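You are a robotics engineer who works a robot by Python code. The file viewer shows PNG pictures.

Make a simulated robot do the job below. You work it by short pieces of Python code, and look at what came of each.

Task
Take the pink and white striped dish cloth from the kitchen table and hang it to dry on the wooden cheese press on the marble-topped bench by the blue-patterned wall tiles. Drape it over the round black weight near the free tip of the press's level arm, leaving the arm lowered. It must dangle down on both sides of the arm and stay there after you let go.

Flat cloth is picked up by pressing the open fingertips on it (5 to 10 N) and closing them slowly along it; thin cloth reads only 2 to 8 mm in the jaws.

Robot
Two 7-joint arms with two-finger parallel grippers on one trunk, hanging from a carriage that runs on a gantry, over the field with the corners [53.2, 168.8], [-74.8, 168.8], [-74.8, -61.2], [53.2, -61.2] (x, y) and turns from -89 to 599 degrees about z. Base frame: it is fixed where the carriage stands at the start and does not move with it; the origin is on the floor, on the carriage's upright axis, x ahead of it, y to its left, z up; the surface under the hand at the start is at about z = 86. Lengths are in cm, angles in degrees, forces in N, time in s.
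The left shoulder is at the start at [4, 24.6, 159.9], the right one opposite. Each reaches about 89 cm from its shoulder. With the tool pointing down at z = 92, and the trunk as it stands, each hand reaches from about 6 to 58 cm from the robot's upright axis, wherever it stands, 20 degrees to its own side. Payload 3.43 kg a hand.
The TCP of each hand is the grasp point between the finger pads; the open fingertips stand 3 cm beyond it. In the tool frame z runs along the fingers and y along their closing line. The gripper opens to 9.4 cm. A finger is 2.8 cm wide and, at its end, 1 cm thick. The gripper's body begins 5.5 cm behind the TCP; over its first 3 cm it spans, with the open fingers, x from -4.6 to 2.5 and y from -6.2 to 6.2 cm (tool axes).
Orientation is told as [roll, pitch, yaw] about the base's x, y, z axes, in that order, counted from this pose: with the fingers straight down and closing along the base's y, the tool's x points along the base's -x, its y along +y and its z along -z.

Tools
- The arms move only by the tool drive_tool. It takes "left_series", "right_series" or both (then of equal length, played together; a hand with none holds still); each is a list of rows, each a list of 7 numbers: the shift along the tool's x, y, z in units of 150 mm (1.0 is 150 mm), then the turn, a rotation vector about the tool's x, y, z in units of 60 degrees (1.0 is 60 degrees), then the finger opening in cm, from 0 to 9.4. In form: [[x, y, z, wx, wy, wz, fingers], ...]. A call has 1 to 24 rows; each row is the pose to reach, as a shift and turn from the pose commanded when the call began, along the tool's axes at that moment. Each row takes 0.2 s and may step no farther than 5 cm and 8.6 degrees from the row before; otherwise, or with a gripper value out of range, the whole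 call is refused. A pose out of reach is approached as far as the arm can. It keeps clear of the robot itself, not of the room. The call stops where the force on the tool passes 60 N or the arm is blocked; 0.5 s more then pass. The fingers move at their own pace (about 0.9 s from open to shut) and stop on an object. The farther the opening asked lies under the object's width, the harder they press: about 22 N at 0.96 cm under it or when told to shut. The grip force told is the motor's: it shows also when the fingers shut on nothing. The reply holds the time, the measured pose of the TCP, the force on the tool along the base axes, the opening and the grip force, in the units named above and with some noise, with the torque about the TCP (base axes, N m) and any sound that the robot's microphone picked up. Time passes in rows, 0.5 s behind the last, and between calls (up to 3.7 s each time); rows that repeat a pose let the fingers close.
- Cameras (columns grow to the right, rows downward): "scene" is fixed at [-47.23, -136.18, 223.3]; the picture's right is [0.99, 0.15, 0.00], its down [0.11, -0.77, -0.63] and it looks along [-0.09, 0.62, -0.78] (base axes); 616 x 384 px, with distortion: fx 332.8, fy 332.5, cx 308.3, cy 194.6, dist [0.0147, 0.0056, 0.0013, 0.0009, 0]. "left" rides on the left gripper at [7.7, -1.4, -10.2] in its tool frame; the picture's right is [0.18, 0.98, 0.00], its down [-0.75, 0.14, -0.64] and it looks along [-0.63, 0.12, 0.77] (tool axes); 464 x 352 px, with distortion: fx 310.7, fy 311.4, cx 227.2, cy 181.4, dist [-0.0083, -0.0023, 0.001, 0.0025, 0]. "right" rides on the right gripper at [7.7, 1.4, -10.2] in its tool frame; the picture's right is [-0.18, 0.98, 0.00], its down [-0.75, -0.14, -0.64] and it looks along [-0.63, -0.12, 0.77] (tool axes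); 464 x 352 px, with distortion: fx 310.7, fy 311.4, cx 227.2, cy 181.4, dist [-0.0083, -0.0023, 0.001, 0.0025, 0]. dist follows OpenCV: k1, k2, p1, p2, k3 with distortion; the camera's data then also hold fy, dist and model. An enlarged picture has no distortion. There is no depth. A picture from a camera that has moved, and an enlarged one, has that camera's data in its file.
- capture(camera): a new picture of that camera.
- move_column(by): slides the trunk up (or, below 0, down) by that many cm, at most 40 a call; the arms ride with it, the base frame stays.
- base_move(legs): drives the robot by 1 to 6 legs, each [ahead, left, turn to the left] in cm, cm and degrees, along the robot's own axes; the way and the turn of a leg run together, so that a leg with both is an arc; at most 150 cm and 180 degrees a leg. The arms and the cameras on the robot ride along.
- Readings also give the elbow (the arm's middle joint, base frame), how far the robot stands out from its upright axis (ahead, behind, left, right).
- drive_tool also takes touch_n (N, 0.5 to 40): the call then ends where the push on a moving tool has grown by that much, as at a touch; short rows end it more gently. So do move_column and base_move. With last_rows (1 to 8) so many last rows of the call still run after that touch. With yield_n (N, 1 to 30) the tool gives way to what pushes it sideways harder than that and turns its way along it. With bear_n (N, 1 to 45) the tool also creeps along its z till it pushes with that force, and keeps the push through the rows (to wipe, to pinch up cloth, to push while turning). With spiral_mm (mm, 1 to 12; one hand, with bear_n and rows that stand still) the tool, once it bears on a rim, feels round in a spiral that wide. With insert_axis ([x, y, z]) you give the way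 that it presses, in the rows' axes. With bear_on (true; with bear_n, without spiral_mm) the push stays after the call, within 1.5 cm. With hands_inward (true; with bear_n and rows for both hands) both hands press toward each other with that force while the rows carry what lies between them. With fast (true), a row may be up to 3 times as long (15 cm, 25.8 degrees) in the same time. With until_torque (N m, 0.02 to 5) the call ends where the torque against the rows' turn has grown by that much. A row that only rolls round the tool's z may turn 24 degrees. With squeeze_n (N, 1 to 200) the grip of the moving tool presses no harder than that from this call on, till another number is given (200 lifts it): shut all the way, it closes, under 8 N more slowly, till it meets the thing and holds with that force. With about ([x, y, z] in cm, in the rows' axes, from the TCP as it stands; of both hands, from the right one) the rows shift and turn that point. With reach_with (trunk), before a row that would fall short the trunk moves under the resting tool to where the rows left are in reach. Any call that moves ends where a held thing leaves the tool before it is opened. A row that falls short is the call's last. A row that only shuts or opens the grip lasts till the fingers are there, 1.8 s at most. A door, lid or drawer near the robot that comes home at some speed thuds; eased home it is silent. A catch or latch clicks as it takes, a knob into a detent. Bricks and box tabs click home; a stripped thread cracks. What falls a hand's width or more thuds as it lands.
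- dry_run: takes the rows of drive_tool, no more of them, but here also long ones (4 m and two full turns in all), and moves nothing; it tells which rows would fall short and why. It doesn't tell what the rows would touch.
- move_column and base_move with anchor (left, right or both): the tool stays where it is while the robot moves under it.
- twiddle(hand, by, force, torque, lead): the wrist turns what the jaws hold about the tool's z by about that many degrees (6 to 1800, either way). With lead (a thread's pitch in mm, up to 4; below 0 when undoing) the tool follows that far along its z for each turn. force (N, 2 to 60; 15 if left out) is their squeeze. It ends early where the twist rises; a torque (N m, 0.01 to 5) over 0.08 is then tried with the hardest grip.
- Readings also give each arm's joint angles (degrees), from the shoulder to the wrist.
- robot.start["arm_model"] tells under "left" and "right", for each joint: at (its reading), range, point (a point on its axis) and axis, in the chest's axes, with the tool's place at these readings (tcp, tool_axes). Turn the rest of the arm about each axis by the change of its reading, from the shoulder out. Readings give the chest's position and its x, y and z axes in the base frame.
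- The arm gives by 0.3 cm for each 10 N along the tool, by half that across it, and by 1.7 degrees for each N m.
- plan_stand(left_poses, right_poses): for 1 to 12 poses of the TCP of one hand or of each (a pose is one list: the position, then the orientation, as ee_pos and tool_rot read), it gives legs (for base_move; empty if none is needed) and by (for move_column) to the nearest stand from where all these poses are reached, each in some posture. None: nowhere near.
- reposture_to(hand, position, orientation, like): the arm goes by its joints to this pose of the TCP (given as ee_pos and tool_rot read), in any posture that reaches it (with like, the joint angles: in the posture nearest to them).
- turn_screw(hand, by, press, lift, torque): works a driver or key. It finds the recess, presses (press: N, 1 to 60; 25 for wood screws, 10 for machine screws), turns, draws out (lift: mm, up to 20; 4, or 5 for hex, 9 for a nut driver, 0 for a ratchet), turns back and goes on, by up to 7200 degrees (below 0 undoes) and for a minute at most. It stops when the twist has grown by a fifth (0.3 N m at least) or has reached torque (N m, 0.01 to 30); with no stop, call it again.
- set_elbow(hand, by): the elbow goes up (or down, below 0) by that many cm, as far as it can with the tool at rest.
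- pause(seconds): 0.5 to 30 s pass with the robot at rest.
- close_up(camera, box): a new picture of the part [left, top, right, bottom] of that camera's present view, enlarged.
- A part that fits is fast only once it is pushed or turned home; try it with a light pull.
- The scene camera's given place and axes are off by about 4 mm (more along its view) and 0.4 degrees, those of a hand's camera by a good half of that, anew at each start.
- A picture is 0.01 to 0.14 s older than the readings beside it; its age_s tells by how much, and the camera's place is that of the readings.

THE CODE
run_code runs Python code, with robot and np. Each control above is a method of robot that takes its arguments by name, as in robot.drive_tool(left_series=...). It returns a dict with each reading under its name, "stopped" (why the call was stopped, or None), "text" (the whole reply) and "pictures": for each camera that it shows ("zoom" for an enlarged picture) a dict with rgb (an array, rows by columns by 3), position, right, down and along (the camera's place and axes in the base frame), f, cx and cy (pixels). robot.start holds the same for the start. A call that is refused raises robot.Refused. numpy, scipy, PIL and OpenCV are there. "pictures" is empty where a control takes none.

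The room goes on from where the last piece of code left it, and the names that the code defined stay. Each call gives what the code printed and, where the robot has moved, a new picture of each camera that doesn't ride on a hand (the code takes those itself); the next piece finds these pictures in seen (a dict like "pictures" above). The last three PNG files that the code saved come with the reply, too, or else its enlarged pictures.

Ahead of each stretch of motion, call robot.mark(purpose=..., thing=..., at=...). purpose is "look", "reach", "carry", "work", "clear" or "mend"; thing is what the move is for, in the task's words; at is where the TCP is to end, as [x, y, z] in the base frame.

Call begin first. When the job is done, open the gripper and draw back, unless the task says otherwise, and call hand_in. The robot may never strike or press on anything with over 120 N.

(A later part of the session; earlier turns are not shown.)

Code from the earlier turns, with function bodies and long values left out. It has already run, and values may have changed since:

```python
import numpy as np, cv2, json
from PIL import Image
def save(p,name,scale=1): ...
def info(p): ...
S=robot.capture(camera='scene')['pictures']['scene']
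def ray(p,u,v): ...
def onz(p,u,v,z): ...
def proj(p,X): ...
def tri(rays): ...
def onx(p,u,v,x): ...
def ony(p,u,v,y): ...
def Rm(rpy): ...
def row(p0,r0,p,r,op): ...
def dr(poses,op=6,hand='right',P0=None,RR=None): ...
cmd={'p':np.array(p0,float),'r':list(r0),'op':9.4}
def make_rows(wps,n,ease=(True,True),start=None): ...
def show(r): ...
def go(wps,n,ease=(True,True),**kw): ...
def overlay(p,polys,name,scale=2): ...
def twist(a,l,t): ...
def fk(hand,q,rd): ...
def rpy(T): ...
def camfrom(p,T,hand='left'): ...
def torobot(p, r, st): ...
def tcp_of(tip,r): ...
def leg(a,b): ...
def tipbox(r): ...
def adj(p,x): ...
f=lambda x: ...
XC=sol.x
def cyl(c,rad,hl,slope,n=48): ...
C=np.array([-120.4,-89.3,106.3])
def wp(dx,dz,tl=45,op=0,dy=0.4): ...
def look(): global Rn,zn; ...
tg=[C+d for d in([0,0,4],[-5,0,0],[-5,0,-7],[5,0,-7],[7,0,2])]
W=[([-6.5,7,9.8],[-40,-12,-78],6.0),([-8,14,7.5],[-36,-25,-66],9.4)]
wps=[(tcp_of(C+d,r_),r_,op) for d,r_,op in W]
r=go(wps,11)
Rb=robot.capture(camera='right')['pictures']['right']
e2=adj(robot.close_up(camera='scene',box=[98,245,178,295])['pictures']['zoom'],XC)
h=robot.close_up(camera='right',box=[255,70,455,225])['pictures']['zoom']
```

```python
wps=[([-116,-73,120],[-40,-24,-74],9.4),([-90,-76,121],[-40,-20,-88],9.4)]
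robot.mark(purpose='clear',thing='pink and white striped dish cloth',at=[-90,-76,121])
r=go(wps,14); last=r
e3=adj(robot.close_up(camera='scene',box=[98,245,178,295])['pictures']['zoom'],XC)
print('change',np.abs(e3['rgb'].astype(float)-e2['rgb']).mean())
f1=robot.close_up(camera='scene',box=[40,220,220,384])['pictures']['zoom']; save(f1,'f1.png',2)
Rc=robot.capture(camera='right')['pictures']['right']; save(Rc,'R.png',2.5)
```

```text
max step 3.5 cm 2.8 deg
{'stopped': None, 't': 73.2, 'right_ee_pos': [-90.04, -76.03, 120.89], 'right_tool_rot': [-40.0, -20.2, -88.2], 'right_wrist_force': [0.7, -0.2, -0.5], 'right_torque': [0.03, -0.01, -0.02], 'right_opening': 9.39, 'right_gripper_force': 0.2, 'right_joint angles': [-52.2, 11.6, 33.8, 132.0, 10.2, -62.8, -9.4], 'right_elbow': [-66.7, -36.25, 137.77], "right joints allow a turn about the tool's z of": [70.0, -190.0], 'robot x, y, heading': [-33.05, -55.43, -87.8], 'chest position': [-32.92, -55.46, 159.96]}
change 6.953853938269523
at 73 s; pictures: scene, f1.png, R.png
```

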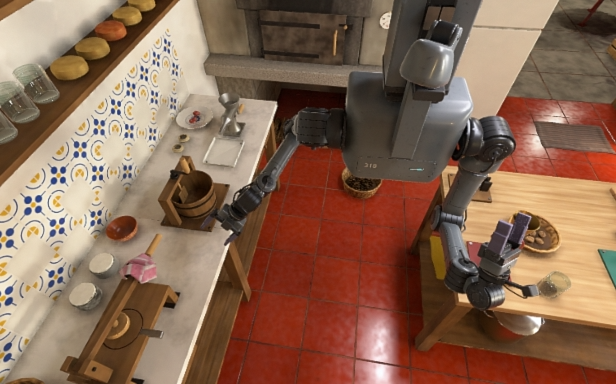

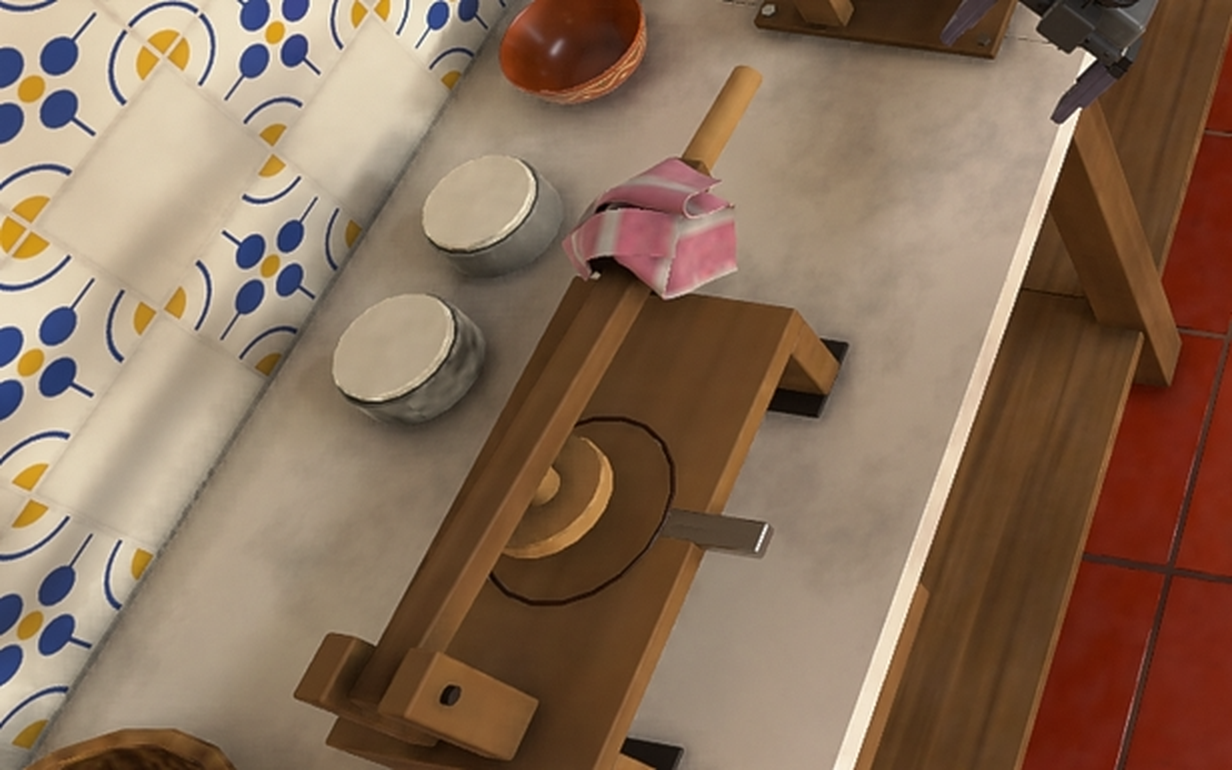

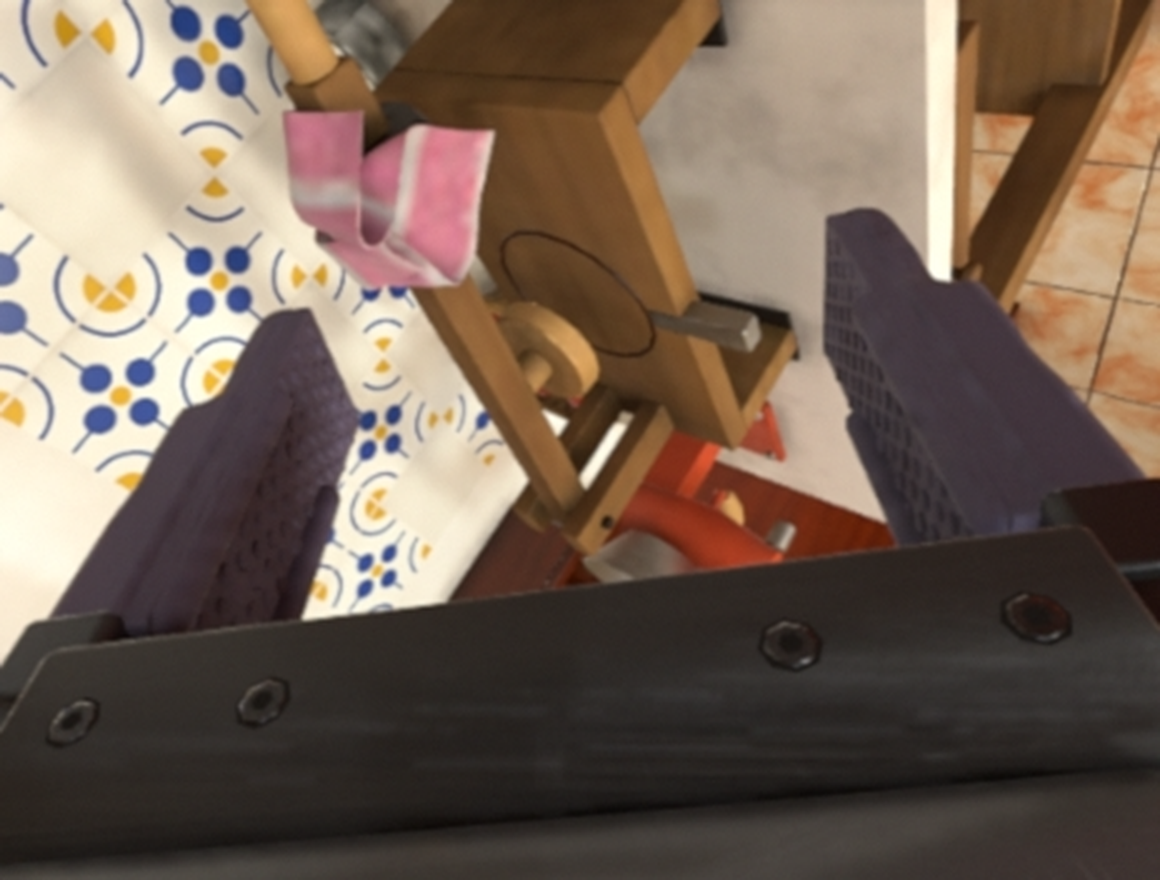

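```python
save(e3,'e.png',2)
for nm,a_,b_ in (('tail',(495,130),(900,494)),('near fold',(455,284),(665,588)),('far fold',(418,126),(888,288))):
    X,er=tri([ray(Rc,a_[0]/2.5,a_[1]/2.5),ray(e3,b_[0]/2,b_[1]/2)]); print(nm,X-C,er)
Sn=robot.capture(camera='scene')['pictures']['scene']
Image.fromarray(np.vstack([S['rgb'],Sn['rgb']]).astype(np.uint8)).resize((1109,1382),Image.LANCZOS).save('cmp.png')
```

```text
tail [ 5.44  0.24 -4.45] [0.07, 0.07]
near fold [ 4.32 -5.22  2.13] [0.21, 0.21]
far fold [ 5.08  3.81 -0.52] [0.25, 0.25]
at 73 s; pictures: e.png, cmp.png
```

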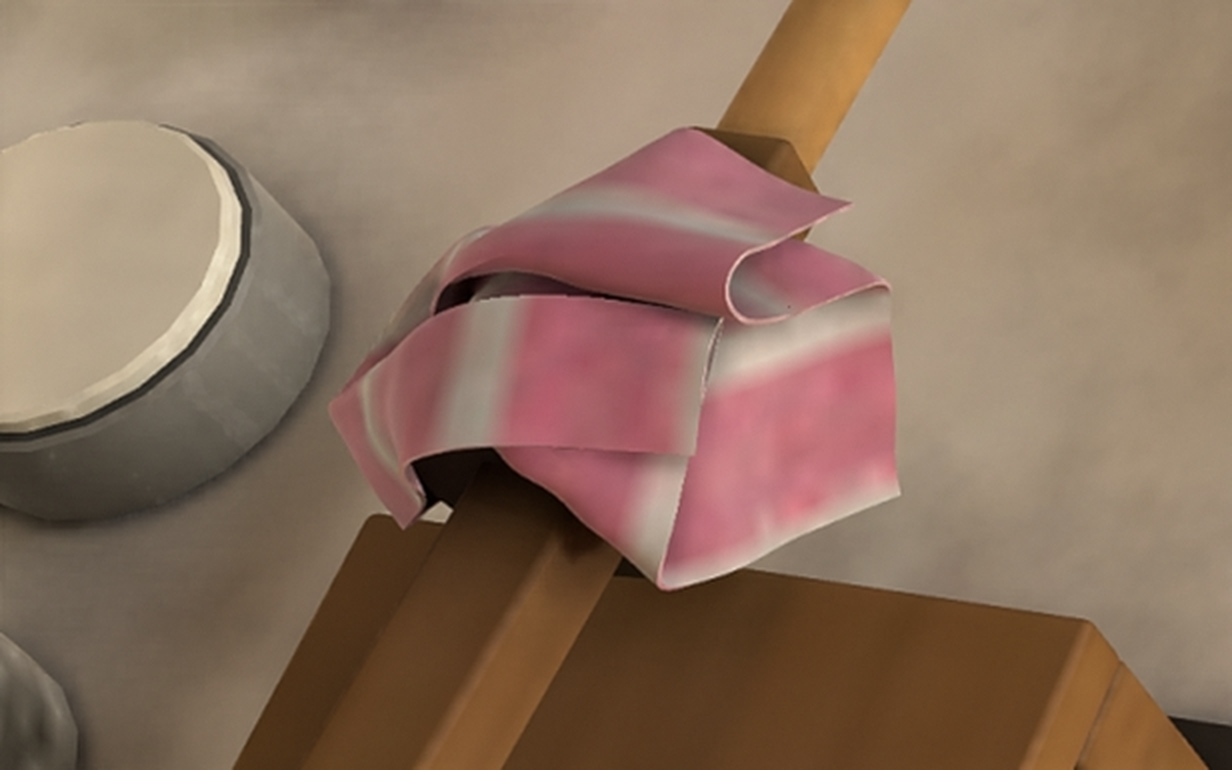

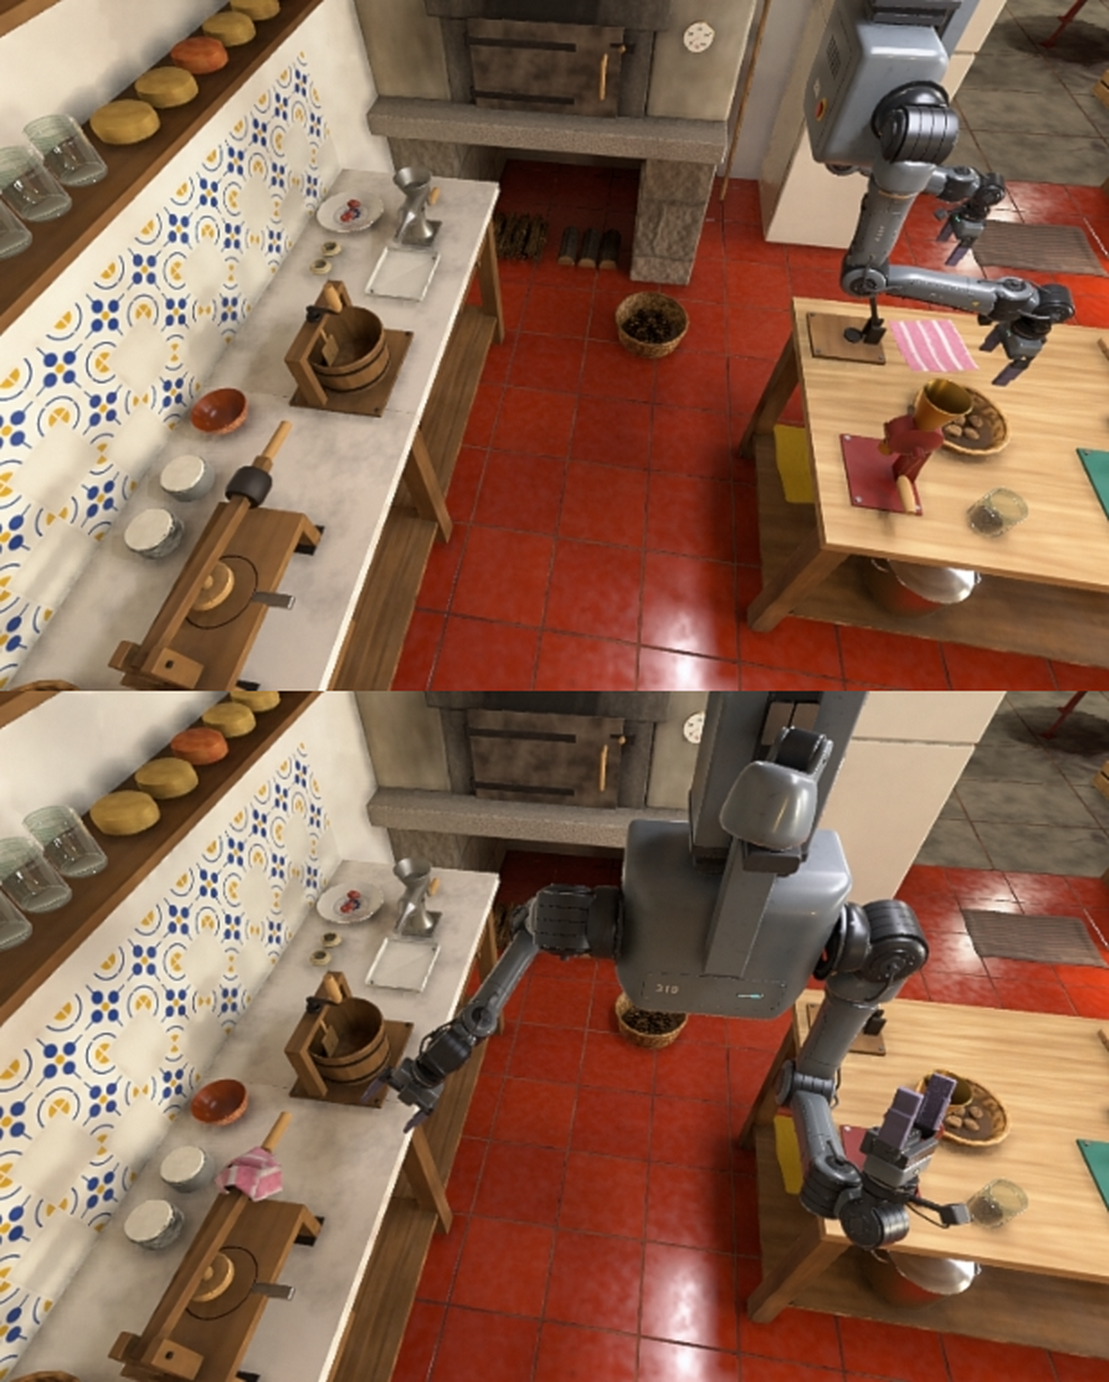

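Request:
hand_in()

```text
Handed in.
```

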